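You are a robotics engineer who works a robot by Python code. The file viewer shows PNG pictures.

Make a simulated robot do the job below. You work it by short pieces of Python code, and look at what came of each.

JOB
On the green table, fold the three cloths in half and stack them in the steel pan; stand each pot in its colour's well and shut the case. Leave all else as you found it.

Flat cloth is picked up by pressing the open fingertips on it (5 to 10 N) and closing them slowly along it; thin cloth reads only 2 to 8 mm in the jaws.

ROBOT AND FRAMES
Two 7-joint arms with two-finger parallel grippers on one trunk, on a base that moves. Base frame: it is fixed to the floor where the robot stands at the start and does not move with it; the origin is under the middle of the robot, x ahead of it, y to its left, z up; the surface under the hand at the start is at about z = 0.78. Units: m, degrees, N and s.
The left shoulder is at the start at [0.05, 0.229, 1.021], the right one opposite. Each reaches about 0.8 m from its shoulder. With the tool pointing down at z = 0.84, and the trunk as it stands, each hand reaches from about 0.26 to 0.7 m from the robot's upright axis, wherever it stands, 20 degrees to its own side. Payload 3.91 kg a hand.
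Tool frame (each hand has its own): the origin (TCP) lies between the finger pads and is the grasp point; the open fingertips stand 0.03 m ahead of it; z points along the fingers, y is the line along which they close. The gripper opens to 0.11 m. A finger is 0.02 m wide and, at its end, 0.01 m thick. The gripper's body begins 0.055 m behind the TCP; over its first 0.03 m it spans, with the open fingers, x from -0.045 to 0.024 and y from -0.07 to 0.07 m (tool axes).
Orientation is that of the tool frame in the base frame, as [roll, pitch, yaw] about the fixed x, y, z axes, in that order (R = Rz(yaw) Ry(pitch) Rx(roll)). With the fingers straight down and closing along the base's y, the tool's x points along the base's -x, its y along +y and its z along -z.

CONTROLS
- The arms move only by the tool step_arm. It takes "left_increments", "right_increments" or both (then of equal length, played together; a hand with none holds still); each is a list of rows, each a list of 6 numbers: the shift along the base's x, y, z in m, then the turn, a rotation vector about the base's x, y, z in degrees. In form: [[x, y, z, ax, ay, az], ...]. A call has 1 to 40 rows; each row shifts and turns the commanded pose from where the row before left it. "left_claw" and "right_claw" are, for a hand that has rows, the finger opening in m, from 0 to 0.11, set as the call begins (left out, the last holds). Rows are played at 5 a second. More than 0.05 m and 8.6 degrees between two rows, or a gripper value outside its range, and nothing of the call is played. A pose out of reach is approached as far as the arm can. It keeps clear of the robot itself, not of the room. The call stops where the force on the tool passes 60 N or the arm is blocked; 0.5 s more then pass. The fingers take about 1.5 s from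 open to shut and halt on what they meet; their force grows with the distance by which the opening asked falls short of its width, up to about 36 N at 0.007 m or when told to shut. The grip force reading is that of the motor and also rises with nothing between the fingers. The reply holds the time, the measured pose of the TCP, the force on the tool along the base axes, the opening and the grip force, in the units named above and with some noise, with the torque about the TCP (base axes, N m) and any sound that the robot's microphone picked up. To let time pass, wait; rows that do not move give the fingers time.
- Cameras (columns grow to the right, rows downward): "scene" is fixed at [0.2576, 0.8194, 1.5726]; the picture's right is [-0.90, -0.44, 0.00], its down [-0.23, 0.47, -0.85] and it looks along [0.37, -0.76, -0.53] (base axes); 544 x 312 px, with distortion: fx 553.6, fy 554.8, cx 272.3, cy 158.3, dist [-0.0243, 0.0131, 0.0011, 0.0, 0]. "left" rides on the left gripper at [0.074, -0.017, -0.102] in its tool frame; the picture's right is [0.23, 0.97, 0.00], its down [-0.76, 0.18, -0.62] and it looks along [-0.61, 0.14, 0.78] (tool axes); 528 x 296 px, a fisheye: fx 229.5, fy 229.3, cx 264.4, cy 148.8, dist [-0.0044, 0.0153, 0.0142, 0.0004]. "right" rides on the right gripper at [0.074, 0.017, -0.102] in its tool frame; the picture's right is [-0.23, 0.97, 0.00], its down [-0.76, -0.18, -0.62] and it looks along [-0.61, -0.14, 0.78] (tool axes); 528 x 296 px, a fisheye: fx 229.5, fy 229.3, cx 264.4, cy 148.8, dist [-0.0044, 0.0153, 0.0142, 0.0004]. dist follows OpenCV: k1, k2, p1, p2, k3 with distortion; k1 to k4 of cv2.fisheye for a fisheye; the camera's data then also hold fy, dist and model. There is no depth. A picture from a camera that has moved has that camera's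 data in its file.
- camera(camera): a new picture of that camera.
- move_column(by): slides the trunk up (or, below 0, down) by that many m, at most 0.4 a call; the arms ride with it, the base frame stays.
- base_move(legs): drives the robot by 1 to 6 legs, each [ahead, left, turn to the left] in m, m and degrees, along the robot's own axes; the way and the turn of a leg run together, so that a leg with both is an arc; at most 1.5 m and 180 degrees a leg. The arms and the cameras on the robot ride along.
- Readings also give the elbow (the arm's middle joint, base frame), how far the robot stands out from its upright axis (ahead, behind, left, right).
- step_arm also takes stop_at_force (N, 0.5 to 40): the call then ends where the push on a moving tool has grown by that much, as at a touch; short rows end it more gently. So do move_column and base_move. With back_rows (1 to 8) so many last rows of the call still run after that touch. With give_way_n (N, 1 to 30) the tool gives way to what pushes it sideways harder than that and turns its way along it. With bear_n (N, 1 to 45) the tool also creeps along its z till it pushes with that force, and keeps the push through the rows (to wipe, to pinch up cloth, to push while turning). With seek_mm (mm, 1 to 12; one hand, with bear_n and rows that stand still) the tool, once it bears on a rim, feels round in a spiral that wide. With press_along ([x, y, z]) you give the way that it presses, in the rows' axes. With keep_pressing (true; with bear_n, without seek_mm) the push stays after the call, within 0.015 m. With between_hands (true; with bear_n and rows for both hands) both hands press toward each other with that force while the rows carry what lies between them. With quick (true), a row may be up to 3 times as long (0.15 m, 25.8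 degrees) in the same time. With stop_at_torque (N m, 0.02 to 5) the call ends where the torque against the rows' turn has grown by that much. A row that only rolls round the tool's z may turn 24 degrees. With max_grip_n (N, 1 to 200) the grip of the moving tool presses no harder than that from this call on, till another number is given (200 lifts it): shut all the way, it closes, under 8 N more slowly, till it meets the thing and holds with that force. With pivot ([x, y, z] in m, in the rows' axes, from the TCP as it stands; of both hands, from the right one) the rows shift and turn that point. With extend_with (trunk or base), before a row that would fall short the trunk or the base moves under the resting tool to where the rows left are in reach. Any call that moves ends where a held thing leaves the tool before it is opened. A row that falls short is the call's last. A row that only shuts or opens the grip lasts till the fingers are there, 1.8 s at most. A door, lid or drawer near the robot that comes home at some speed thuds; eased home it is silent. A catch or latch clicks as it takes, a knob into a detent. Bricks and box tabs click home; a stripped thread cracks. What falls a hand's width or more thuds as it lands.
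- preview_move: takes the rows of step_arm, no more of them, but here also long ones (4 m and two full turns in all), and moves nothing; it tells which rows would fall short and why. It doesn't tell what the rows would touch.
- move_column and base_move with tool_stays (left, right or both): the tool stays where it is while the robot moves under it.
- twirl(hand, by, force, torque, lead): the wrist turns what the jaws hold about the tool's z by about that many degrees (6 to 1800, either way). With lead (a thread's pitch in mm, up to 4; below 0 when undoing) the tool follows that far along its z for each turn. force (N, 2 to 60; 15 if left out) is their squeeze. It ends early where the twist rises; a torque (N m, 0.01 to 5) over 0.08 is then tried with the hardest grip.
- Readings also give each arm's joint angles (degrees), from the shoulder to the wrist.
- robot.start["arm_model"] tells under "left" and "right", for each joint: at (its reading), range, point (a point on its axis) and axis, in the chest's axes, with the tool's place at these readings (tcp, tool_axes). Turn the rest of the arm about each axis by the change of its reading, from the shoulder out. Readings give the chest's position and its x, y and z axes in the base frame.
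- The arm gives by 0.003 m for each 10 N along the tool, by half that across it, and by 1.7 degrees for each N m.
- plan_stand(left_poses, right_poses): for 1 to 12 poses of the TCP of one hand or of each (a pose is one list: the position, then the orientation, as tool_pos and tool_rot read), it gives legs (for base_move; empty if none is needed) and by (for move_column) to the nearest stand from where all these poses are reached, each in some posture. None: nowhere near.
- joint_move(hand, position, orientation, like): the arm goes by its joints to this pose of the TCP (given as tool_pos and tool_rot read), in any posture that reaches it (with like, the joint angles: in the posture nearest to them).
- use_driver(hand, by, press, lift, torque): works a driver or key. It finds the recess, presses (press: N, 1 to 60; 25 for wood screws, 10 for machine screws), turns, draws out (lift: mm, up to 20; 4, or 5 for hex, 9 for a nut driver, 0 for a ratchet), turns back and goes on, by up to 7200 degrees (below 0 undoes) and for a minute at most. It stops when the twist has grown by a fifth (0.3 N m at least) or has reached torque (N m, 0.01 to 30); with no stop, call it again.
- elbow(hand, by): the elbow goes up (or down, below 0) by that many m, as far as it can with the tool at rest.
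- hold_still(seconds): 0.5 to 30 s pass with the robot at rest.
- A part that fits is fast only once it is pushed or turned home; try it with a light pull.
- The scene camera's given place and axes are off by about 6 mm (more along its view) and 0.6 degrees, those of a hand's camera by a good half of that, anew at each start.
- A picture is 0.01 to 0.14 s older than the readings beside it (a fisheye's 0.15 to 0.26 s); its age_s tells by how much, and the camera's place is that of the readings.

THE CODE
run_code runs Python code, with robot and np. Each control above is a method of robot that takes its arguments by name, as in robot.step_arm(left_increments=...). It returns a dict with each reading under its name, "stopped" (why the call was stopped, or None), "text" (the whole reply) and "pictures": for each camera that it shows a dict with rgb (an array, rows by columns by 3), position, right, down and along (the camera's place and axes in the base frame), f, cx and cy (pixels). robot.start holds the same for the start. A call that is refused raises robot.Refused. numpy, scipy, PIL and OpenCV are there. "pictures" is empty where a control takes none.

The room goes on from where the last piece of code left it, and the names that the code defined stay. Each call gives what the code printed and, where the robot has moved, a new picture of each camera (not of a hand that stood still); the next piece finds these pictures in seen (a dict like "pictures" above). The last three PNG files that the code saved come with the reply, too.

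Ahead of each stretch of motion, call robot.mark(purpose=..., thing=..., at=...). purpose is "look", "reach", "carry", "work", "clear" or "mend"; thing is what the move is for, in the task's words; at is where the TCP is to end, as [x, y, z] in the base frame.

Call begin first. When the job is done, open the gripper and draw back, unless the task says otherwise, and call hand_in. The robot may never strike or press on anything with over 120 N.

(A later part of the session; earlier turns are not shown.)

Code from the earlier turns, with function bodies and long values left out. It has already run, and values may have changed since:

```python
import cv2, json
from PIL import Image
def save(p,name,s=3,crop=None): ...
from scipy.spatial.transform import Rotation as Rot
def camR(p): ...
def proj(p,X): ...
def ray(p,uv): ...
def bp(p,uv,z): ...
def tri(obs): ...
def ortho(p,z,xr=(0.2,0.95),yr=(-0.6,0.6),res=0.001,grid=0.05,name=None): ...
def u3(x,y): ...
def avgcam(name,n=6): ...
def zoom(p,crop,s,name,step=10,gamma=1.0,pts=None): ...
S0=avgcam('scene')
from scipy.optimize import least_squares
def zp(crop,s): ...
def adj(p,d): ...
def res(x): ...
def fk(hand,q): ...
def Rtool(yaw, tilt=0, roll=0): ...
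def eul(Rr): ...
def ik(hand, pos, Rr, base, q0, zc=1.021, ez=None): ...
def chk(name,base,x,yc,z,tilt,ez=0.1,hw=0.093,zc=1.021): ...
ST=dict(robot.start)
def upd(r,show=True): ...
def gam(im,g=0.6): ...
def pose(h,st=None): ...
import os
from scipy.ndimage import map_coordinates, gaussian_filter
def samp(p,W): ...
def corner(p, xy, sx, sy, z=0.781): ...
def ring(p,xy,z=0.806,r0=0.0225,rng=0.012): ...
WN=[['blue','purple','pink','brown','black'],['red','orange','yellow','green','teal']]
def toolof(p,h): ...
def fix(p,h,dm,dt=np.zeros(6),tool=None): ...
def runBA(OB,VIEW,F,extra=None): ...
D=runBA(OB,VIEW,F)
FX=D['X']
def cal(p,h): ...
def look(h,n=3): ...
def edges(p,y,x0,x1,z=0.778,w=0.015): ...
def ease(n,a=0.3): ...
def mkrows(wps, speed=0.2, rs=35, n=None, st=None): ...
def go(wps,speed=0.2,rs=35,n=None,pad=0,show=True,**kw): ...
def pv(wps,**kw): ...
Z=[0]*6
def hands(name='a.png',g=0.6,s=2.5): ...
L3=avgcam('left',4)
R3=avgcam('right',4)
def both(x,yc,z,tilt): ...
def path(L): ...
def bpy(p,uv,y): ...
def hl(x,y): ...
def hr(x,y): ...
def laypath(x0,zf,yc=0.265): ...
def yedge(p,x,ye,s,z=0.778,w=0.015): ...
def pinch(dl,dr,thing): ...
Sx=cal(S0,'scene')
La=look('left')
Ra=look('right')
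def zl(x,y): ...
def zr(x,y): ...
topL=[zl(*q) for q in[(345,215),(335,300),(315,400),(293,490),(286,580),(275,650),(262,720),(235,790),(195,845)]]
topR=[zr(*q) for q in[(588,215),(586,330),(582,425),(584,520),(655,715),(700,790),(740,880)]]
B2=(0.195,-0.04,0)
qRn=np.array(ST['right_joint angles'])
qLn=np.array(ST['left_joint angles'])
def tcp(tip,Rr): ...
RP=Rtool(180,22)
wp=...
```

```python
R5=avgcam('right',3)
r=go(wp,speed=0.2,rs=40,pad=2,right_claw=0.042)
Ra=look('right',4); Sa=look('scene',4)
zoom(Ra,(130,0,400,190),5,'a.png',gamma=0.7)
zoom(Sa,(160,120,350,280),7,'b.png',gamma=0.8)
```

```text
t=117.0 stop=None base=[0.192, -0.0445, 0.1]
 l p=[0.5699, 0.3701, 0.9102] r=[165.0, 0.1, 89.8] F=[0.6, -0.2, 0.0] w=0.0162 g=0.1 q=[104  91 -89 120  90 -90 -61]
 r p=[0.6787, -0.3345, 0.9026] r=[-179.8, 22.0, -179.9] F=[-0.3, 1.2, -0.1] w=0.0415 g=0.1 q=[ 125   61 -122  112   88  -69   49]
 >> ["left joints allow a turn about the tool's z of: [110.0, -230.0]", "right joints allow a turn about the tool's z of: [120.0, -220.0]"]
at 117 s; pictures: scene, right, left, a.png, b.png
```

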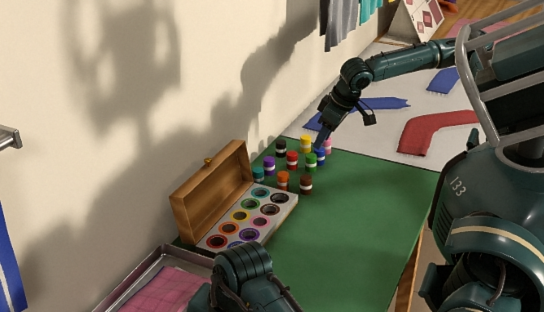

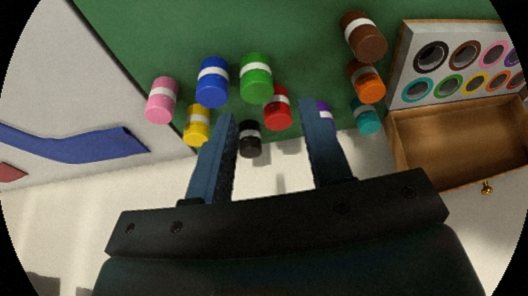

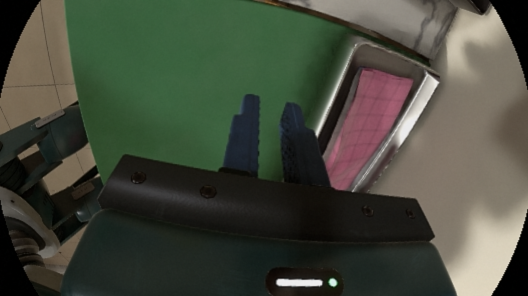

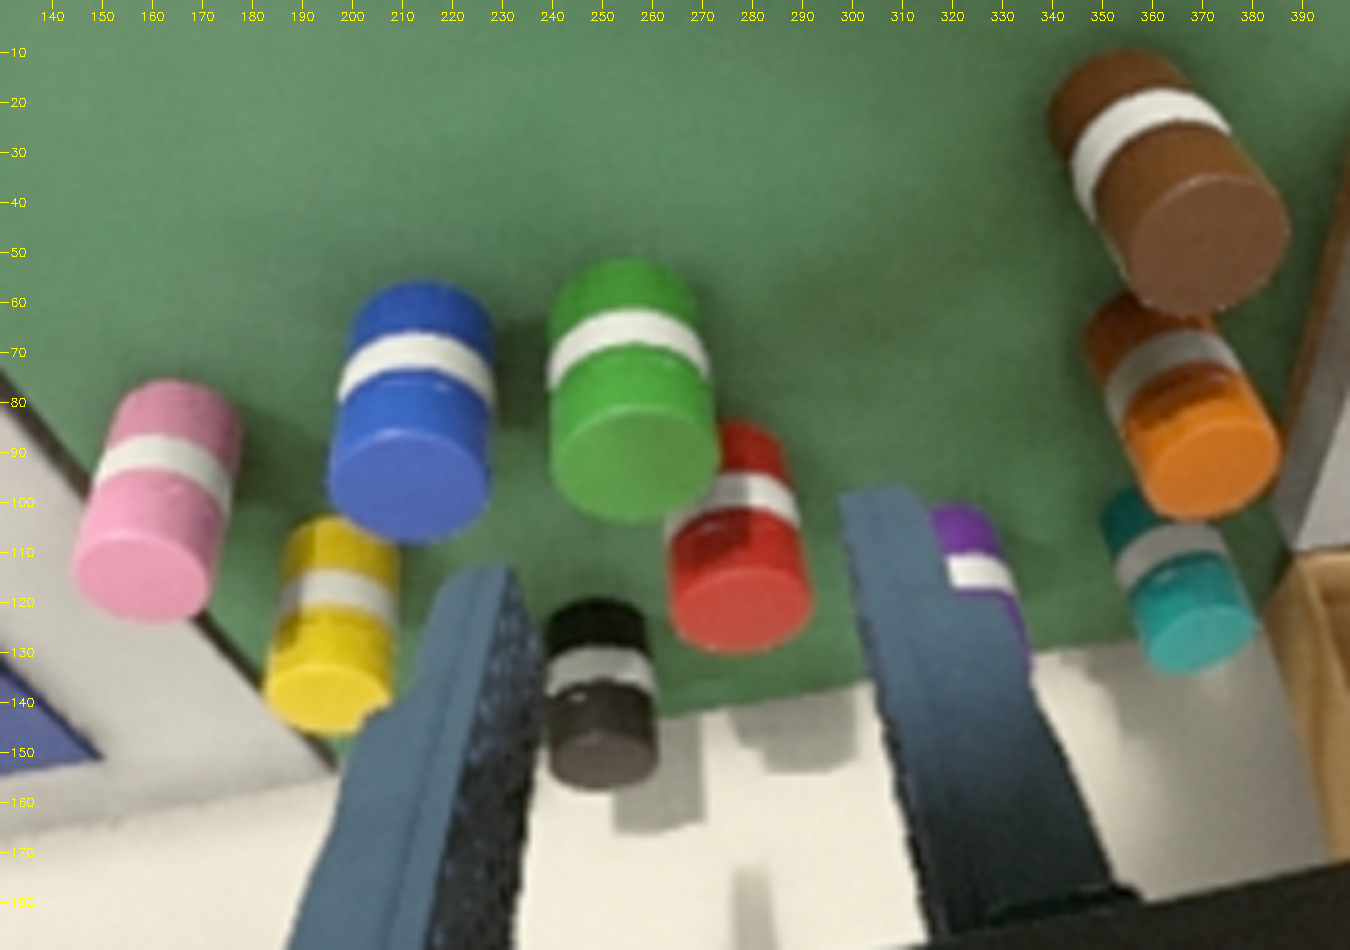

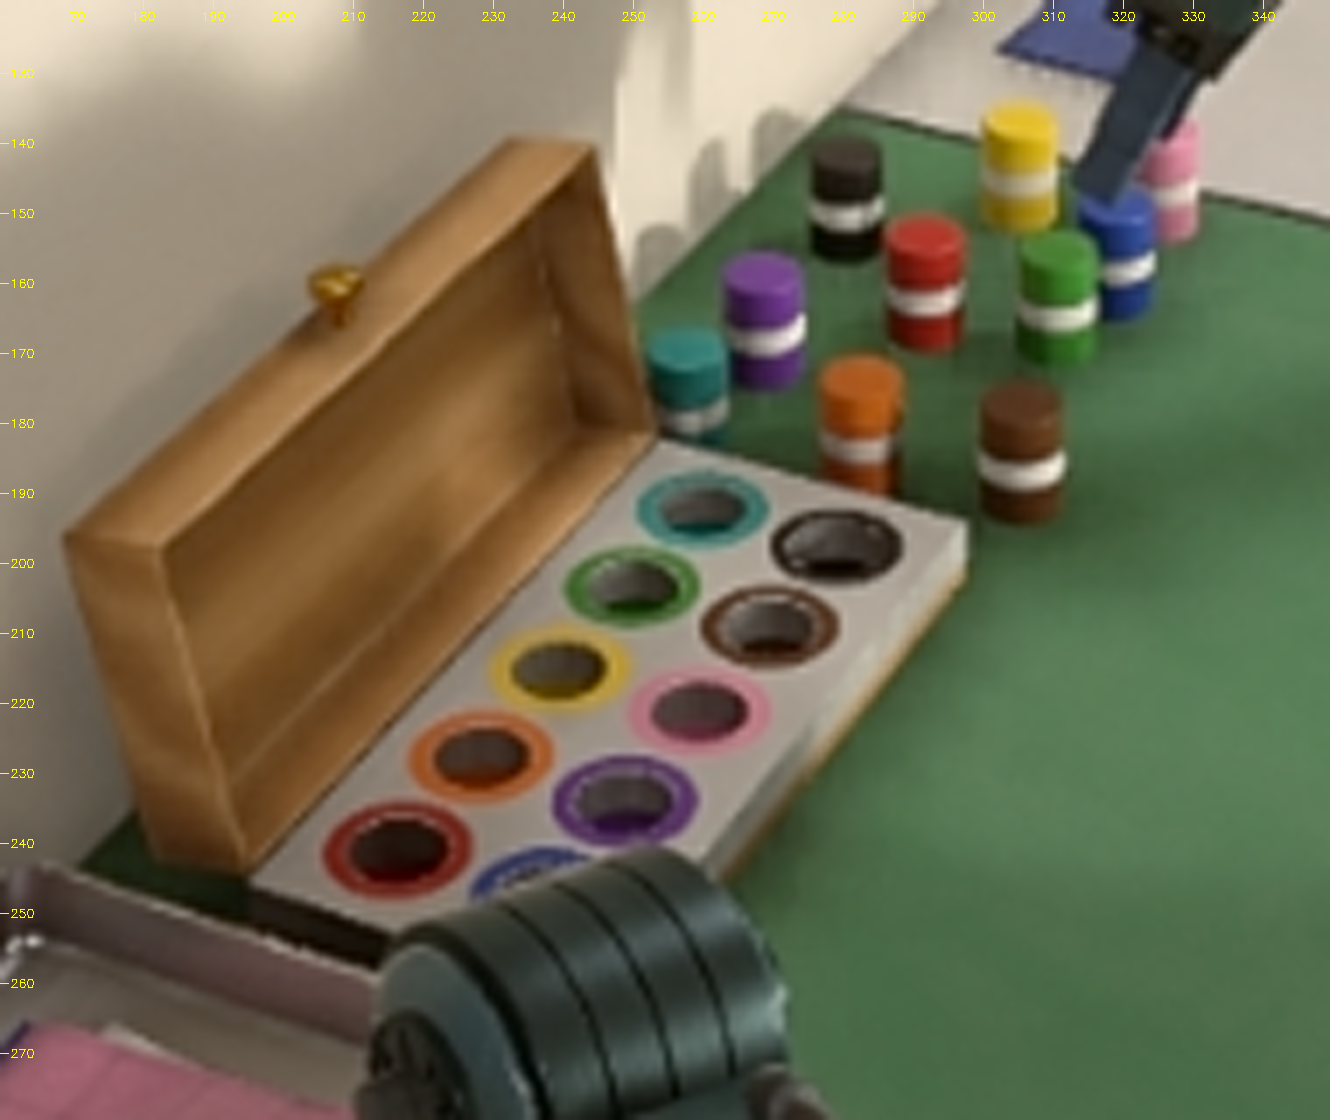

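```python
def sampuv(p,uv):
    if '_f' not in p or p.get('_fid') is not p['rgb']:
        p['_f']=p['rgb'].astype(np.float32); p['_fid']=p['rgb']
    sh=uv.shape[:-1]; uv=uv.reshape(-1,2)
    return np.stack([map_coordinates(p['_f'][:,:,c],[uv[:,1],uv[:,0]],order=1,mode='nearest') for c in range(3)],1).reshape(sh+(3,))
def sil(p,x,y,z0,h,r,rt=None):
    rt=rt or r
    d=p['position'][:2]-[x,y]; ph=np.arctan2(d[1],d[0]); al=np.arccos(min(0.99,r/np.linalg.norm(d)))
    cir=lambda a,z,r:np.stack([x+r*np.cos(a),y+r*np.sin(a),z+0*a],1)
    f=np.linspace(0.1,0.9,8)
    return np.vstack([cir(ph+np.linspace(-al,al,16)*.95,z0,r),cir(ph+al+0*f,z0+h*f,r),cir(ph+np.pi+np.linspace(-1,1,16)*(np.pi-al)*.95,z0+h,rt),cir(ph-al+0*f,z0+h*f[::-1],r)])
def edgefind(p,uv,w):
    t=np.roll(uv,-1,0)-np.roll(uv,1,0); t/=np.linalg.norm(t,axis=1)[:,None]; n=np.c_[t[:,1],-t[:,0]]
    if ((uv-uv.mean(0))*n).sum()<0: n=-n
    ss=np.arange(-w,w+.01,0.25); v=sampuv(p,uv[:,None]+ss[None,:,None]*n[:,None])
    g=np.linalg.norm(np.gradient(v,axis=1),axis=2)*4; g=g*np.exp(-(ss/w)**2/2); gm=g.max(1)
    k=g.argmax(1); ww=np.clip(g-0.5*gm[:,None],0,None)*(np.abs(ss[None]-ss[k][:,None])<=1.25)
    e=(ww*ss).sum(1)/(ww.sum(1)+1e-9)
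    return uv+e[:,None]*n,n,np.clip(gm/12,0,1)
def fitpot(p,xy,z0,h,r,free=(0,1),ws=(5,3,2,1.5),mask=None):
    x=np.array([xy[0],xy[1],z0,h,r]); free=list(free)
    for w in ws:
        E,n,wt=edgefind(p,proj(p,sil(p,*x)),w)
        if mask is not None: wt=wt*mask
        def f(k):
            y=x.copy(); y[free]=k; return ((proj(p,sil(p,*y))-E)*n).sum(1)*wt/0.4
        s=least_squares(f,x[free],loss='cauchy',x_scale=1e-3); x[free]=s.x
    return x,np.median(np.abs(s.fun))*0.4
POTS=['green','orange','red','yellow','teal','brown','blue','pink','purple','black']
pts=[]
for n in POTS:
    x,e=fitpot(Ra,FX[n],0.780,0.042,0.0135,free=(0,1,3,4)); print(n,x,round(e,2),(x[:2]-FX[n][:2])*1000); pts+=list(proj(Ra,sil(Ra,*x))[::2])
zoom(Ra,(130,0,400,190),5,'a.png',gamma=0.7,pts=pts)
for nm,p in(('S',Sx),('L3',cal(L3,'left')),('R3',cal(R3,'right')),('R1',D['cam']['R1'])):
    print(nm)
    for n in POTS:
        x,e=fitpot(p,FX[n],0.778,0.042,0.0135,free=(0,1,3,4),ws=(3,2,1.5,1.5)); print('  ',n,x,round(e,2))
```

```text
green [ 0.7224 -0.3365  0.78    0.0399  0.0166] 0.31 [ 8.21   -3.2989]
orange [ 0.7491 -0.2324  0.78    0.0422  0.0151] 0.11 [-0.1687  0.392 ]
red [ 0.7685 -0.3335  0.78    0.0433  0.0146] 0.06 [ 0.0537 -2.1186]
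code44:9: RuntimeWarning: invalid value encountered in arccos
  d=p['position'][:2]-[x,y]; ph=np.arctan2(d[1],d[0]); al=np.arccos(min(0.99,r/np.linalg.norm(d)))
yellow [ 0.7713 -0.4278  0.78    0.0439  0.0115] 0.27 [ 2.0155 -2.2984]
teal [ 0.8139 -0.2234  0.78    0.0424  0.0148] 0.11 [-0.9357 -0.347 ]
brown [ 0.6912 -0.2423  0.78    0.0421  0.0152] 0.1 [ 0.4296 -0.9397]
blue [ 0.7114 -0.3851  0.78    0.0432  0.0146] 0.08 [ 0.5923 -1.2347]
pink [ 0.7162 -0.4467  0.78    0.0424  0.0149] 0.13 [ 1.9057 -5.7706]
purple [ 0.8119 -0.2823  0.78    0.043   0.0141] 0.18 [-0.3899 -1.8148]
black [ 0.8212 -0.3779  0.78    0.0436  0.0139] 0.1 [-0.9574 -2.7507]
S
   green [ 0.7186 -0.3428  0.778   0.0437  0.0146] 0.16
   orange [ 0.7498 -0.2336  0.778   0.0409  0.0145] 0.13
   red [ 0.7686 -0.3307  0.778   0.0439  0.0143] 0.12
   yellow [ 0.7713 -0.4304  0.778   0.0412  0.0152] 0.07
   teal [ 0.8212 -0.2354  0.778   0.0334  0.0143] 0.14
   brown [ 0.6903 -0.2396  0.778   0.0428  0.0144] 0.1
   blue [ 0.7069 -0.3812  0.778   0.0489  0.011 ] 0.22
   pink [ 0.7156 -0.4448  0.778   0.0443  0.014 ] 0.2
   purple [ 0.812  -0.2798  0.778   0.0438  0.0146] 0.14
   black [ 0.8225 -0.3759  0.778   0.0438  0.0139] 0.08
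L3
   green [ 0.7192 -0.336   0.778   0.0457  0.0133] 0.11
   orange [ 0.7518 -0.2265  0.778   0.0434  0.0147] 0.1
   red [ 0.7703 -0.3263  0.778   0.0438  0.0142] 0.06
   yellow [ 0.7734 -0.4262  0.778   0.0468  0.0143] 0.16
   teal [ 0.8168 -0.2173  0.778   0.0437  0.0145] 0.13
   brown [ 0.6925 -0.2361  0.778   0.0448  0.0141] 0.12
   blue [ 0.712  -0.377   0.778   0.0438  0.0142] 0.08
   pink [ 0.715  -0.4369  0.778   0.0488  0.0136] 0.05
   purple [ 0.8147 -0.276   0.778   0.0442  0.0141] 0.11
   black [ 0.8341 -0.3787  0.778   0.0346  0.0146] 0.19
R3
   green [ 0.7201 -0.3299  0.778   0.0302  0.0151] 0.16
   orange [ 0.746  -0.234   0.778   0.0435  0.0145] 0.08
   red [ 0.7662 -0.3349  0.778   0.0442  0.014 ] 0.1
   yellow [ 0.7787 -0.4294  0.778   0.0333  0.0153] 0.15
   teal [ 0.8107 -0.2252  0.778   0.0432  0.0143] 0.08
   brown [ 0.6875 -0.2443  0.778   0.0451  0.0139] 0.15
   blue [ 0.7091 -0.386   0.778   0.0438  0.0145] 0.12
   pink [ 0.7139 -0.4477  0.778   0.0437  0.0145] 0.08
   purple [ 0.8097 -0.2839  0.778   0.0433  0.0141] 0.1
   black [ 0.82   -0.3796  0.778   0.0437  0.014 ] 0.08
R1
   green [ 0.7186 -0.334   0.778   0.0433  0.0152] 0.13
   orange [ 0.7453 -0.236   0.778   0.0497  0.0122] 0.15
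   red [ 0.7832 -0.3316  0.778   0.029   0.0149] 0.1
   yellow [ 0.7704 -0.4313  0.778   0.0438  0.0145] 0.1
   teal [ 0.8128 -0.2255  0.778   0.0465  0.0125] 0.17
   brown [ 0.6915 -0.2393  0.778   0.041   0.0133] 0.13
   blue [ 0.7117 -0.3855  0.778   0.0425  0.0147] 0.05
   pink [ 0.716  -0.4476  0.778   0.0432  0.0147] 0.1
   purple [ 0.8128 -0.2825  0.778   0.0444  0.0142] 0.09
   black [ 0.8237 -0.3789  0.778   0.0398  0.0146] 0.12
at 117 s; pictures: a.png
```

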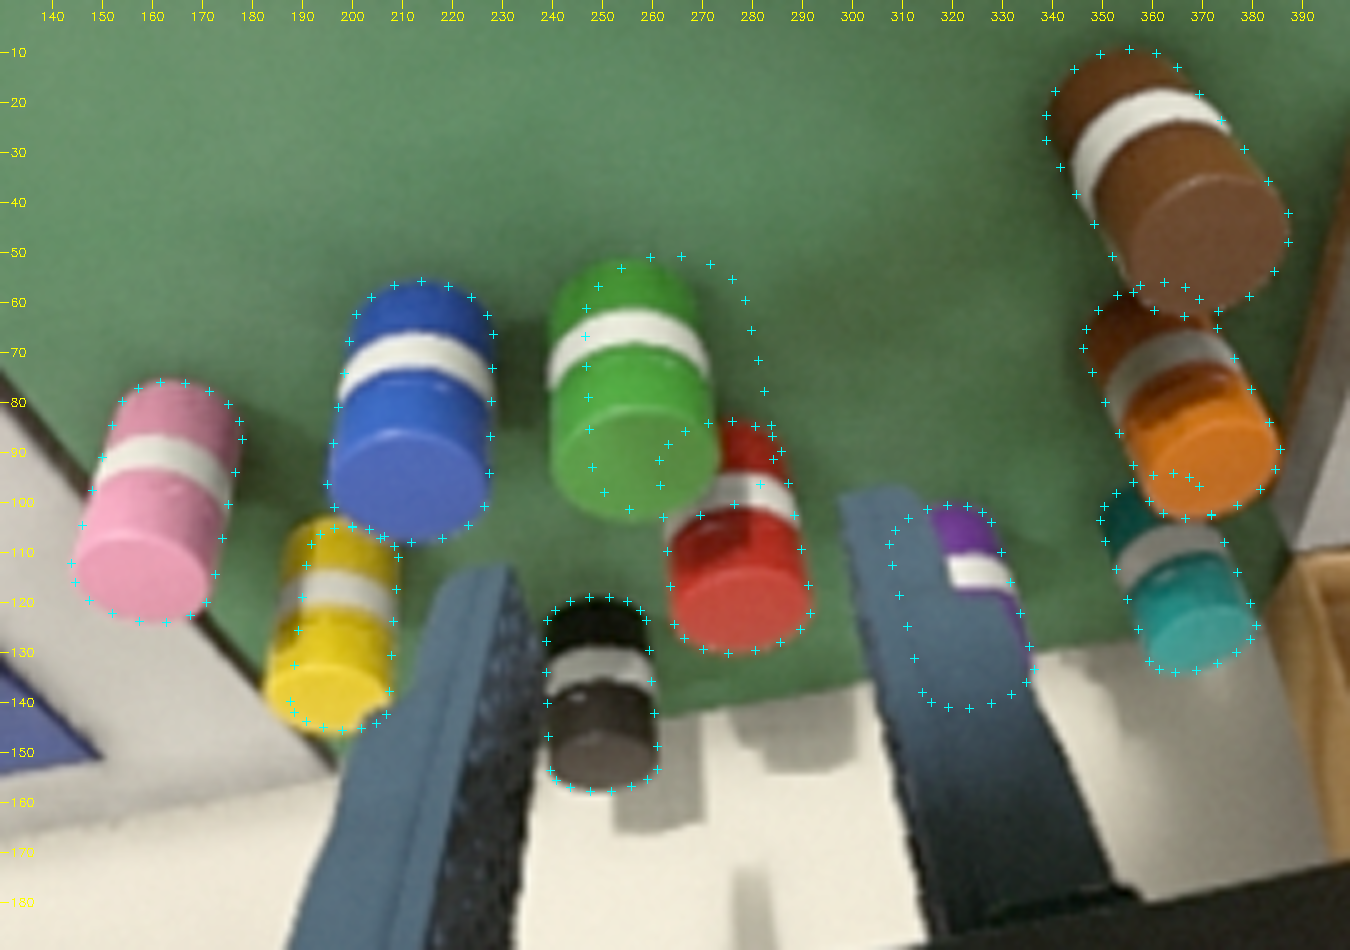

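```python
PP={n:FX[n][:2].copy() for n in POTS}; PP['green']=np.array([0.719,-0.343]); PP['yellow']=np.array([0.771,-0.431]); PP['pink']=np.array([0.716,-0.4465])
pts=[]
for n in POTS:
    x,e=fitpot(Ra,PP[n],0.780,0.043,0.0145,free=(0,1),ws=(4,3,2,1.5)); PP[n]=x[:2]; print(n,x,round(e,2)); pts+=list(proj(Ra,sil(Ra,*x))[::2])
zoom(Ra,(130,0,400,190),4,'a.png',gamma=0.7,pts=pts)
R5c=cal(R5,'right')
for n in('pink','purple','orange','yellow'):
    uv,c0,r_,e=ring(R5c,FX['w'+n],z=0.804,r0=0.023); print(n,c0,r_,e,c0-FX['w'+n][:2])
for n in('black','brown','teal','green','pink','yellow','orange'):
    uv,c0,r_,e=ring(Ra,FX['w'+n],z=0.804,r0=0.023); print('Ra',n,c0,r_,e,c0-FX['w'+n][:2])
ortho(R5c,0.804,xr=(0.68,0.82),yr=(-0.09,0.04),res=0.00015,grid=0.01,name='b.png')
```

```text
green [ 0.7191 -0.3446  0.78    0.043   0.0145] 0.17
orange [ 0.7487 -0.2327  0.78    0.043   0.0145] 0.16
red [ 0.7688 -0.3335  0.78    0.043   0.0145] 0.07
yellow [ 0.7701 -0.4306  0.78    0.043   0.0145] 0.18
teal [ 0.8133 -0.2236  0.78    0.043   0.0145] 0.12
brown [ 0.6906 -0.2425  0.78    0.043   0.0145] 0.29
blue [ 0.7114 -0.3851  0.78    0.043   0.0145] 0.1
pink [ 0.7157 -0.4464  0.78    0.043   0.0145] 0.14
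purple [ 0.8121 -0.2826  0.78    0.043   0.0145] 0.17
black [ 0.8219 -0.3783  0.78    0.043   0.0145] 0.14
pink [ 0.7228 -0.055 ] 0.023190797708148966 0.0648689916802895 [-0.0027  0.    ]
purple [ 0.7231 -0.0045] 0.023048486158624766 0.09465284421312449 [-0.0028 -0.0005]
orange [ 0.7746 -0.0049] 0.022895025052444843 0.07089030840762657 [-0.0024 -0.0006]
yellow [ 0.7743 -0.0555] 0.022888966361080197 0.08347342166047282 [-0.0023 -0.0001]
Ra black [ 0.7246 -0.1571] 0.023109398429374706 0.0788083620553129 [-0.      0.0001]
Ra brown [ 0.7251 -0.1059] 0.023213804941753933 0.12059529848595117 [0.0001 0.0003]
Ra teal [ 0.7765 -0.1577] 0.023165163414759573 0.08890421098938127 [0.0007 0.    ]
Ra green [ 0.7771 -0.1064] 0.023208806998128394 0.08990501197257338 [0.0009 0.0001]
Ra pink [ 0.7135 -0.062 ] 0.02299992717164213 0.3524434988191676 [-0.012 -0.007]
Ra yellow [ 0.7778 -0.055 ] 0.02335679616637505 0.3754411625624589 [0.0012 0.0004]
Ra orange [ 0.7782 -0.0036] 0.023153661704019227 0.16749829373602482 [0.0011 0.0007]
at 117 s; pictures: a.png, b.png
```

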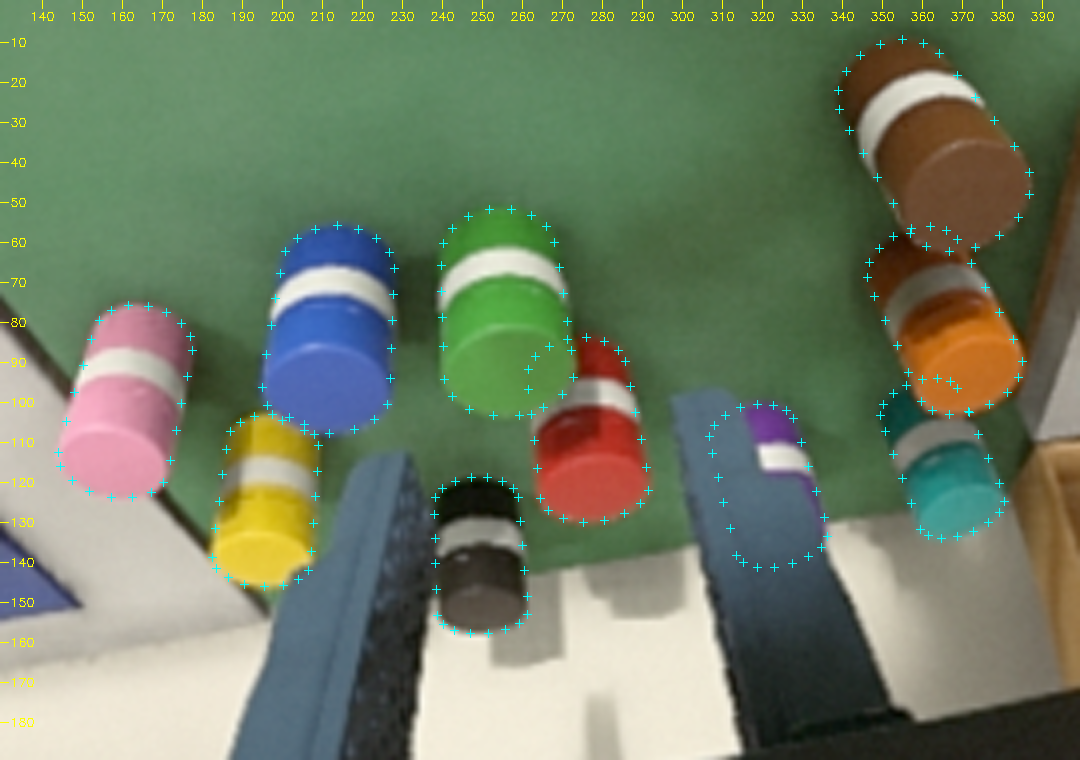

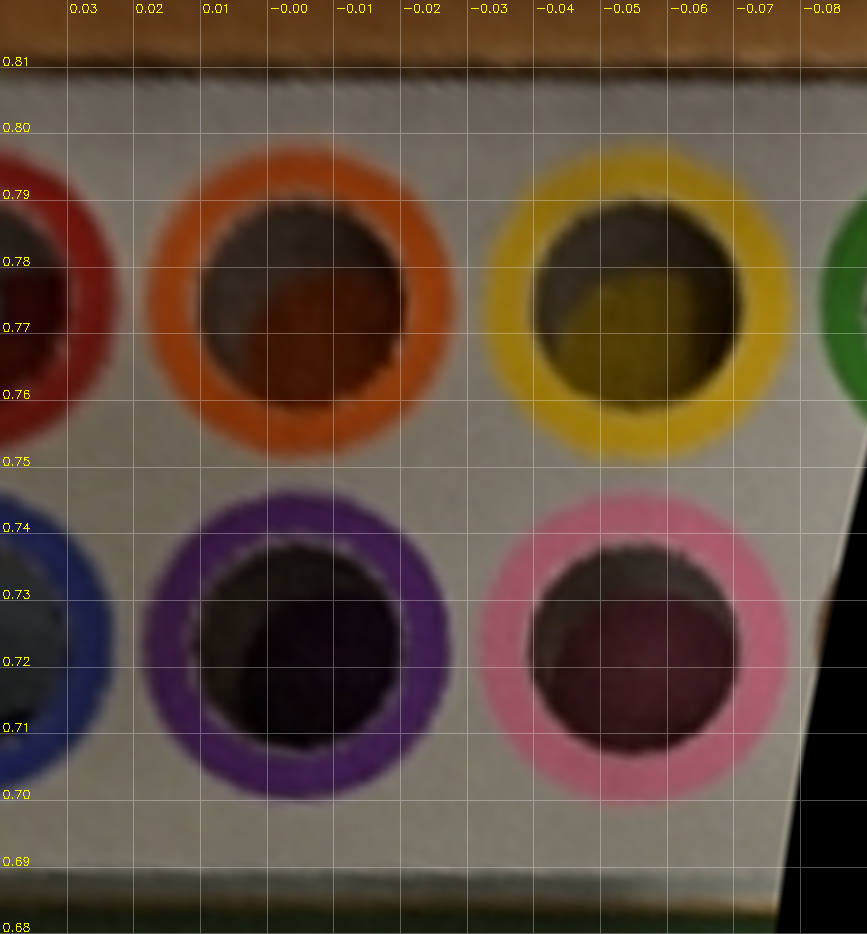

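```python
PR,PH=0.0143,0.0435
GRID=np.array([0.7512,-0.0551,0.804,-0.0085]); PITCH=0.0511
def wellpos(n,g=None):
    g=GRID if g is None else g
    i=0 if n in WN[0] else 1; j=WN[i].index(n)
    return g[:3]+Rot.from_euler('z',g[3]).apply([(i-.5)*PITCH,(2-j)*PITCH,0])
PLACED=[]
def hull(m,uv):
    if np.isfinite(uv).all(): cv2.fillConvexPoly(m,cv2.convexHull(np.round(uv).astype(np.int32)),1)
def cylpts(x,y,z0,h=PH,r=PR):
    a=np.linspace(0,2*np.pi,24); return np.vstack([np.c_[x+r*np.cos(a),y+r*np.sin(a),z+0*a] for z in(z0,z0+h)])
def occl(p,hand=True,cyls=(),dil=2):
    m=np.zeros(p['rgb'].shape[:2],np.uint8); t,Rr=pose('right'); w=ST['right_gripper_width']/2
    for s in(-1,1):
        for (y1,z0,z1) in((0.010,0.0,0.03),(0.019,-0.06,0.008)):
            hull(m,proj(p,t+Rr.apply([[x,s*(w+y),z] for x in(-.0105,.0105) for y in(0,y1) for z in(z0,z1)])))
    if hand: hull(m,np.array([[100,212],[420,165],[460,215],[528,296],[60,296]],float))
    else: hull(m,proj(p,t+Rr.apply([[x,y,z] for x in(-.047,.026) for y in(-.072,.072) for z in(-.055,-.14)])))
    for c_ in cyls: hull(m,proj(p,cylpts(*c_)))
    if dil: m=cv2.dilate(m,np.ones((2*dil+1,2*dil+1),np.uint8))
    m[:3]=1;m[-3:]=1;m[:,:3]=1;m[:,-3:]=1
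    if hand:
        yy,xx=np.mgrid[:296,:528]; m[np.hypot(xx-264,yy-149)>255]=1
    return m
def visible(m,uv):
    u=np.clip(np.round(uv[:,0]).astype(int),0,m.shape[1]-1); v=np.clip(np.round(uv[:,1]).astype(int),0,m.shape[0]-1); return m[v,u]==0
TH=np.linspace(0,2*np.pi,40,endpoint=False); CIR=np.c_[np.cos(TH),np.sin(TH),0*TH]
def fitgrid(p,g0,m,free=(0,1,2,3),ws=(3,2,1.5,1.5),names=None,R=0.0230):
    g=g0.copy(); free=list(free); names=names or WN[0]+WN[1]
    for w in ws:
        dat=[]
        for n in names:
            uv=proj(p,wellpos(n,g)+R*CIR); E,nn,wt=edgefind(p,uv,w); dat.append((E,nn,wt*visible(m,uv)))
        E,nn,wt=[np.concatenate([d[i] for d in dat]) for i in range(3)]
        def f(k):
            y=g.copy(); y[free]=k; return np.r_[((proj(p,np.vstack([wellpos(n,y)+R*CIR for n in names]))-E)*nn).sum(1)*wt/0.3,(y-g0)/[0.005,0.005,0.003,0.02]]
        s=least_squares(f,g[free],loss='cauchy',x_scale=1e-3); g[free]=s.x
    return g,np.median(np.abs(s.fun[:-4][wt>.3]))*0.3,int((wt>.3).sum())
m=occl(Ra,cyls=[(*PP[n],0.78) for n in POTS]); print(fitgrid(Ra,GRID,m))
print(fitgrid(Sx,GRID,np.zeros((312,544),np.uint8),free=(0,1,3)), fitgrid(Sx,GRID,np.zeros((312,544),np.uint8)))
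ZT=0.780
def Rpot(yaw=0,tilt=22): return Rot.from_euler('z',yaw,degrees=True)*Rtool(180,tilt)
def over(xy,z,yaw=0,tilt=22,back=0):
    Rr=Rpot(yaw,tilt); f=np.array([np.cos(np.radians(yaw)),np.sin(np.radians(yaw))])
    return tcp(np.r_[np.array(xy[:2])+f*(0.008*np.tan(np.radians(tilt))-back),z],Rr),Rr
robot.mark(purpose='reach',thing='blue pot',at=over(PP['blue'],0.807,35)[0].round(3).tolist())
r=go({'right':[over(PP['blue'],0.842,35,back=0.004)]},speed=0.12,pad=2)
Ra=look('right',3)
m=occl(Ra); x0=np.r_[PP['blue'],ZT,PH,PR]
x,e=fitpot(Ra,PP['blue'],ZT,PH,PR,mask=visible(m,proj(Ra,sil(Ra,*x0)))); print(x,e,(x[:2]-PP['blue'])*1000)
zoom(Ra,(160,0,370,170),5,'a.png',gamma=0.7,pts=proj(Ra,sil(Ra,*x)))
```

```text
(array([ 0.7504, -0.0566,  0.8053, -0.0128]), np.float64(0.08274619265270163), 271)
(array([ 0.7494, -0.0524,  0.804 , -0.0076]), np.float64(0.11785391400285403), 400) (array([ 0.7499, -0.0533,  0.8032, -0.0078]), np.float64(0.12039603860950132), 400)
t=118.9 stop=None base=[0.1919, -0.0445, 0.1]
 l p=[0.57, 0.3699, 0.9103] r=[165.0, 0.1, 89.8] F=[0.3, 0.1, 0.1] w=0.0162 g=0.1 q=[104  91 -89 120  90 -90 -61]
 r p=[0.7018, -0.3914, 0.8703] r=[179.6, 21.9, -145.4] F=[0.1, 0.9, -0.1] w=0.0415 g=0.0 q=[ 116   68 -118   97  103  -63   -9]
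 >> ["right joints allow a turn about the tool's z of: [180.0, -160.0]"]
[ 0.7119 -0.3825  0.78    0.0435  0.0143] 0.29877900393226176 [0.4549 2.6176]
at 119 s; pictures: scene, right, a.png
```

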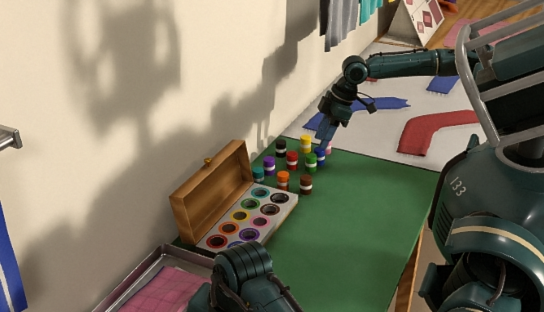

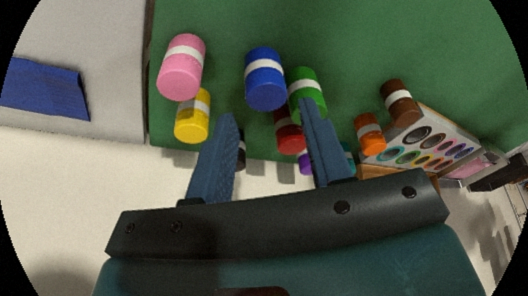

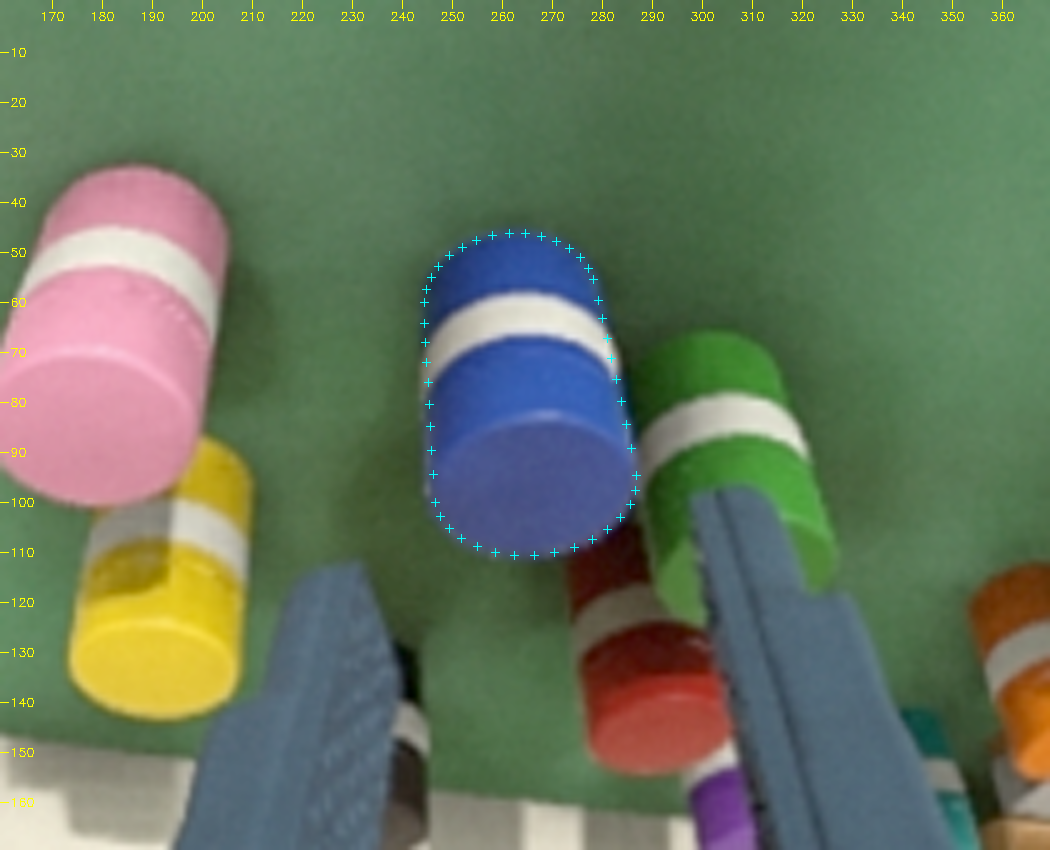

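```python
PP['blue']=x[:2].copy()
def gor(wps,**kw):
    r=go({'right':wps},show=False,**kw); brief(r); return r
def brief(r):
    ex=[l for l in r['text'].split('\n') if not l.startswith(('time','left','right_','right joints','trunk travel','robot x','stands out','chest'))]
    print('t=%.1f stop=%s p=%s r=%s F=%s T=%s w=%s g=%s'%(r['time'],r['stopped'],r['right_tool_pos'],r['right_tool_rot'],r['right_ft_force'],r['right_wrist_torque'],r['right_gripper_width'],r['right_grip_force']),ex or '')
r=gor([over(PP['blue'],0.807,35,back=0.001)],speed=0.06,stop_at_force=4)
if not r['stopped']:
    r=upd(robot.step_arm(right_increments=[Z]*2,right_claw=0,max_grip_n=15),False); brief(r)
    Ra=look('right',3)
    m=occl(Ra,dil=1); x0=np.r_[PP['blue'],ZT,PH,PR]
    x,e=fitpot(Ra,PP['blue'],ZT,PH,PR,mask=visible(m,proj(Ra,sil(Ra,*x0)))); print(x,e,(x[:2]-PP['blue'])*1000)
    t,Rr=pose('right'); print('bottom in tool',Rr.inv().apply(x[:3]-t))
    zoom(Ra,(200,30,330,150),8,'a.png',gamma=0.7,pts=proj(Ra,sil(Ra,*x)))
```

```text
t=120.8 stop=None p=[0.7046, -0.3878, 0.8348] r=[179.9, 22.1, -145.0] F=[-0.2, 1.3, 0.1] T=[-0.15, -0.03, -0.07] w=0.0415 g=0.0 
t=122.2 stop=None p=[0.7044, -0.3877, 0.8346] r=[-179.7, 22.0, -144.9] F=[0.1, 1.0, 0.1] T=[-0.12, 0.0, -0.06] w=0.029 g=13.7 
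[ 0.7117 -0.3824  0.78    0.0435  0.0143] 0.05780130766500986 [-0.1782  0.0829]
bottom in tool [0.0121 0.0004 0.054 ]
at 122 s; pictures: scene, right, a.png
```

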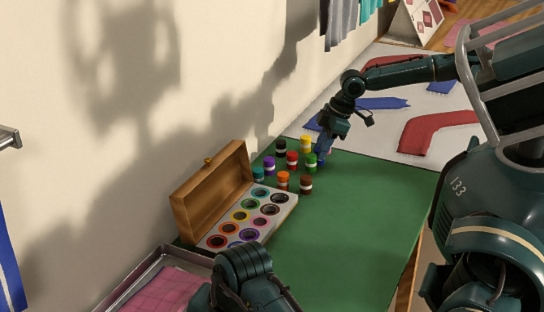

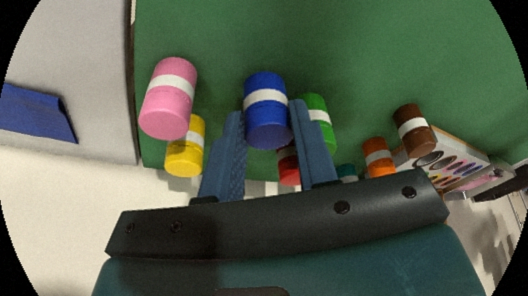

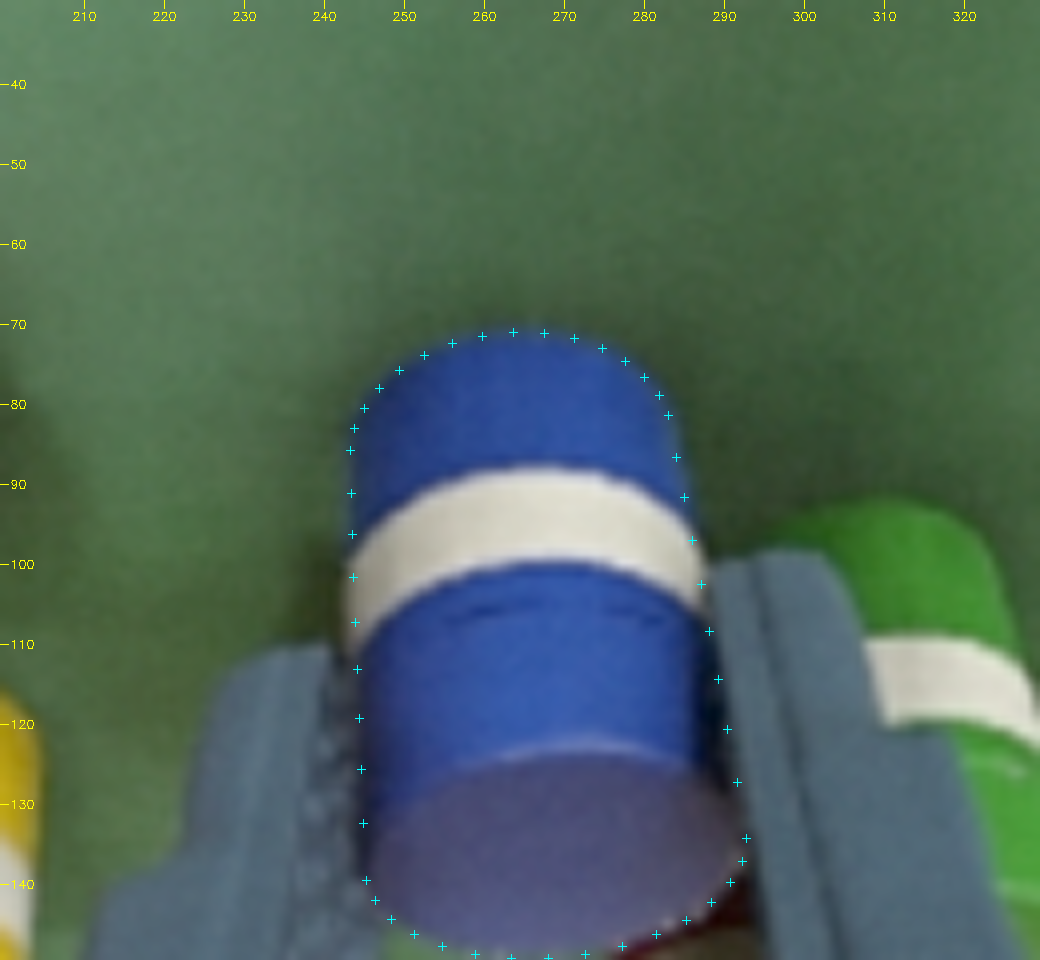

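```python
def setheld(x):
    global HB,HA
    t,Rr=pose('right'); HB=Rr.inv().apply(np.array(x[:3])-t); HA=Rr.inv().apply([0,0,1.])
setheld(x)
def potat(b,yaw=0,tilt=22):
    Rr=Rpot(yaw,tilt); return np.array(b,float)-Rr.apply(HB),Rr
def potnow():
    t,Rr=pose('right'); return t+Rr.apply(HB)
def align(n,save=True):
    Ra=look('right',3); Sa=look('scene',4); b=potnow()
    cy=[(*wellpos(k)[:2],0.786) for k in PLACED]
    m=occl(Ra,cyls=cy+[tuple(b)]); g,e,k=fitgrid(Ra,GRID,m)
    m1=occl(Ra,dil=1); x,e1=fitpot(Ra,b,b[2],PH,PR,mask=visible(m1,proj(Ra,sil(Ra,*b,PH,PR))),ws=(3,2,1.5))
    w=wellpos(n,g); d=w[:2]-x[:2]
    print('hand: grid',g,round(e,2),k,'pot slip',(x[:2]-b[:2])*1000,round(e1,2),'-> need mm',d*1000,'height',round((b[2]-g[2])*1000,1))
    # scene camera: pot against its well
    ws=wellpos(n,GS); zs=ws[2]+b[2]-g[2]; ms=occl(Sa,hand=False,cyls=[(*wellpos(k,GS)[:2],0.786) for k in PLACED if wellpos(k)[1]>b[1]+0.02],dil=1); xy=ws[:2]-d
    vs=visible(ms,proj(Sa,sil(Sa,*xy,zs,PH,PR)))
    xs,e2=fitpot(Sa,xy,zs,PH,PR,mask=vs,ws=(1.5,1.5,1.25)); print('scene: need mm',(ws[:2]-xs[:2])*1000,round(e2,2),vs.sum())
    if save:
        c0=proj(Ra,b)[0].astype(int); pts=np.vstack([proj(Ra,sil(Ra,*x))[::2]]+[proj(Ra,wellpos(k,g)+0.023*CIR[::2]) for k in WN[0]+WN[1]])
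        zoom(Ra,(c0[0]-90,max(0,c0[1]-70),c0[0]+90,c0[1]+70),5,'t.png',gamma=0.7,pts=pts); i1=np.array(Image.open('t.png'))
        c0=proj(Sa,b)[0].astype(int); zoom(Sa,(c0[0]-25,c0[1]-32,c0[0]+25,c0[1]+18),14,'t.png',gamma=0.7,pts=np.vstack([proj(Sa,sil(Sa,*xs))[::2],proj(Sa,ws+0.023*CIR[::2])])); i2=np.array(Image.open('t.png')); os.remove('t.png')
        o=np.zeros((max(len(i1),len(i2)),i1.shape[1]+i2.shape[1],3),np.uint8); o[:len(i1),:i1.shape[1]]=i1; o[:len(i2),i1.shape[1]:]=i2; Image.fromarray(o).save('a.png')
    return d,ws[:2]-xs[:2],g
GS=fitgrid(Sx,GRID,np.zeros((312,544),np.uint8),free=(0,1,3))[0]
b0=potnow(); w=wellpos('blue')
robot.mark(purpose='carry',thing='blue pot',at=potat([w[0],w[1],0.786])[0].round(3).tolist())
r=gor([potat([b0[0],b0[1],0.825],35),potat([b0[0],b0[1]+0.04,0.845],30),potat([w[0],w[1]-0.04,0.84],3),potat([w[0],w[1],0.812],0)],speed=0.2,pad=2)
d,ds,g=align('blue')
```

```text
t=126.1 stop=None p=[0.7179, 0.047, 0.8668] r=[-179.9, 22.2, -179.7] F=[-0.2, 0.7, -0.6] T=[-0.09, -0.04, -0.05] w=0.029 g=13.9 
hand: grid [ 0.7505 -0.0576  0.8045 -0.0018] 0.18 324 pot slip [ 0.1604 -0.2046] 0.04 -> need mm [-2.1509 -2.4975] height 7.7
scene: need mm [-6.3094  3.1568] 0.0 23
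at 126 s; pictures: scene, right, a.png
```

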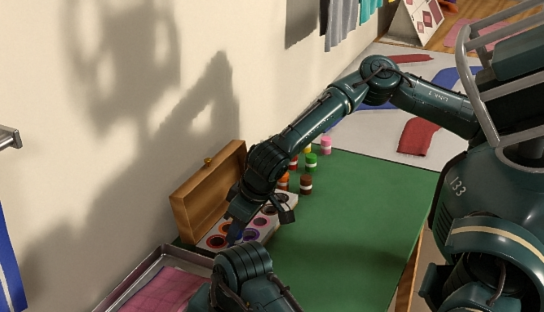

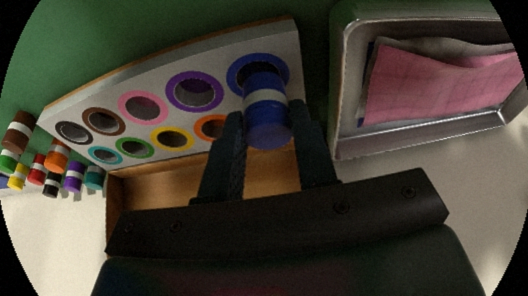

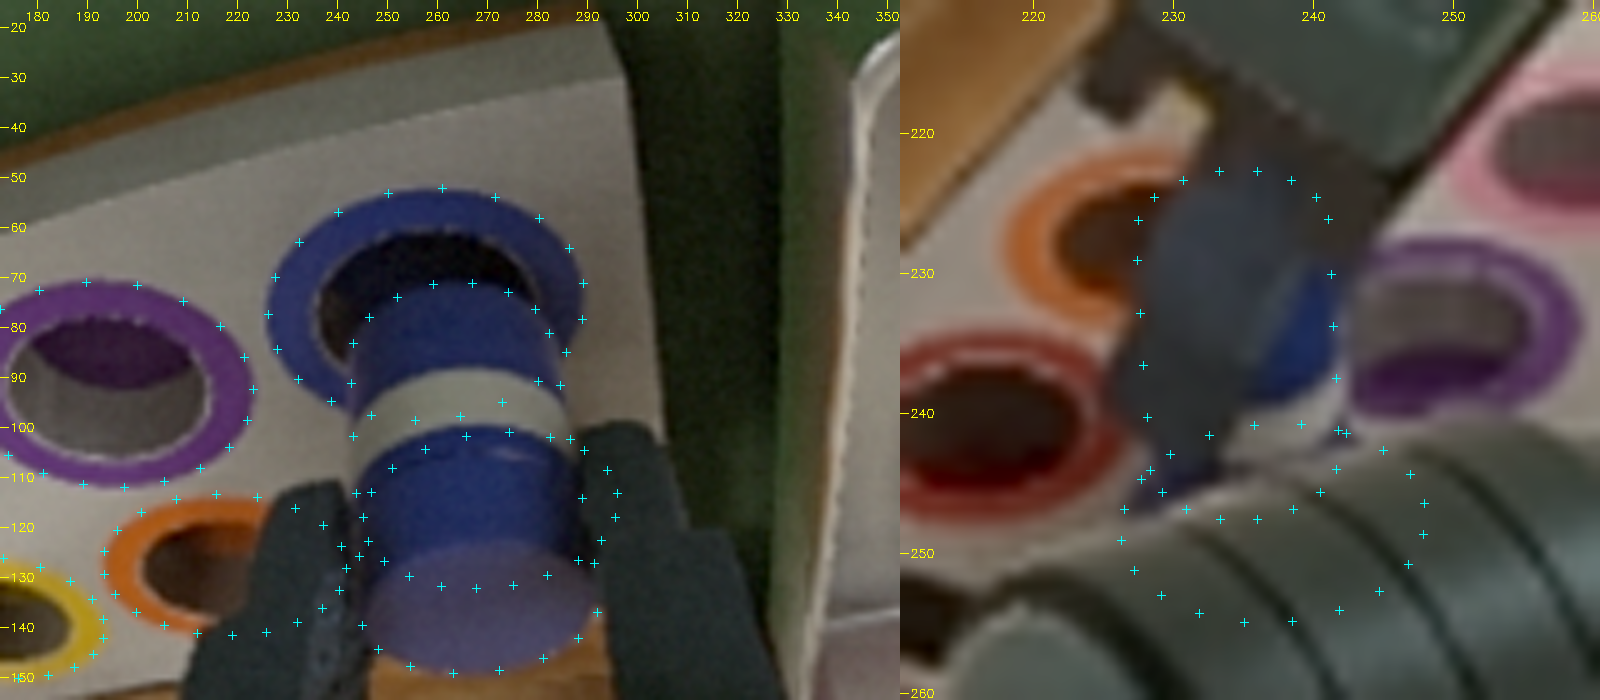

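```python
def insert(d,depth):
    n=int(np.ceil((depth-0.002)/0.005))
    rows=[[d[0]*.7,d[1]*.7,-0.001,0,0,0],[d[0]*.3,d[1]*.3,-0.001,0,0,0]]+[[0,0,-(depth-0.002)/n,0,0,0]]*n
    r=upd(robot.step_arm(right_increments=[[float(v) for v in q] for q in rows],stop_at_force=3),False); brief(r); print('pot bottom',potnow()); return r
r=insert(d,0.029)
```

```text
t=128.3 stop=stopped in row 8 (right hand): the force on the tool changed by as much as was asked; the commanded pose now lies on the row's line, as far along as the tool got p=[0.716, 0.045, 0.8438] r=[-179.9, 22.2, -179.7] F=[-0.3, 1.0, 0.5] T=[-0.14, -0.03, -0.07] w=0.029 g=13.9 ["stopped in row 8 (right hand): the force on the tool changed by as much as was asked; the commanded pose now lies on the row's line, as far along as the tool got"]
pot bottom [0.7252 0.0453 0.7892]
at 128 s; pictures: scene, right
```

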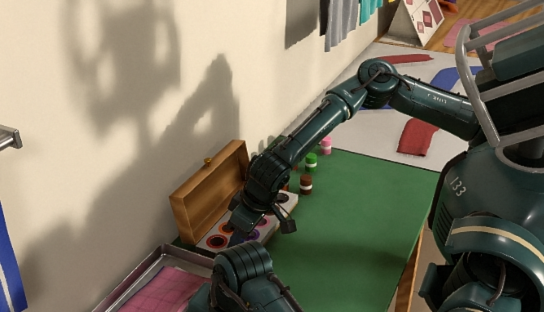

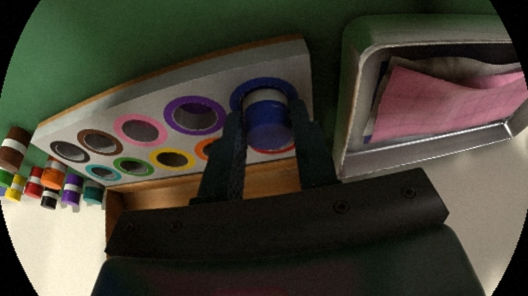

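```python
Ra=look('right',4)
zoom(Ra,(160,0,528,180),4,'b.png',gamma=0.6)
m1=occl(Ra,dil=1); print(fitgrid(Ra,GRID,occl(Ra,cyls=[tuple(potnow())])))
def release(n,wd=0.038):
    robot.mark(purpose='clear',thing=n+' pot',at=(pose('right')[0]+[0,0,0.035]).round(3).tolist())
    r=upd(robot.step_arm(right_increments=[Z],right_claw=wd),False); brief(r); PLACED.append(n)
def topot(n,tilt=22,wd=None):
    t,Rr=pose('right'); P_=PP[n]
    robot.mark(purpose='reach',thing=n+' pot',at=over(P_,0.807,0,tilt)[0].round(3).tolist())
    up=t+[-0.003,0,0.032]; h1=over(P_,0.856,0,tilt,back=0.008); mid=up+[0,-0.03,0.008]
    r=gor([(up,Rr),(mid,Rr),(h1[0]+[0,0.02,0],h1[1]),over(P_,0.84,0,tilt,back=0.004)],speed=0.2,pad=2,**({'right_claw':wd} if wd else {}))
    Ra=look('right',3); m=occl(Ra,cyls=[(*PP[k],ZT) for k in POTS if k not in PLACED and k!=n and PP[k][0]<P_[0]-0.02])
    x,e=fitpot(Ra,P_,ZT,PH,PR+.0002,mask=visible(m,proj(Ra,sil(Ra,*P_,ZT,PH,PR)))); print(n,x,round(e,2),(x[:2]-P_)*1000)
    c0=proj(Ra,np.r_[P_,0.8])[0].astype(int); zoom(Ra,(c0[0]-100,max(0,c0[1]-70),c0[0]+100,c0[1]+70),4,'c.png',gamma=0.7,pts=proj(Ra,sil(Ra,*x))[::2])
    return x,e
release('blue')
x,e=topot('green')
```

```text
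(array([ 0.7501, -0.0573,  0.8043, -0.0032]), np.float64(0.17043245088558215), 291)
t=128.9 stop=None p=[0.716, 0.045, 0.8439] r=[180.0, 22.2, -179.7] F=[-0.5, 0.9, -0.1] T=[-0.11, -0.08, -0.06] w=0.038 g=0.1 
t=132.4 stop=None p=[0.7064, -0.3454, 0.867] r=[179.5, 22.1, 179.9] F=[-0.2, 1.1, -0.3] T=[-0.13, -0.04, -0.07] w=0.038 g=0.0 
green [ 0.7192 -0.3432  0.78    0.0435  0.0145] 0.2 [0.1865 1.3863]
at 132 s; pictures: scene, right, b.png, c.png
```

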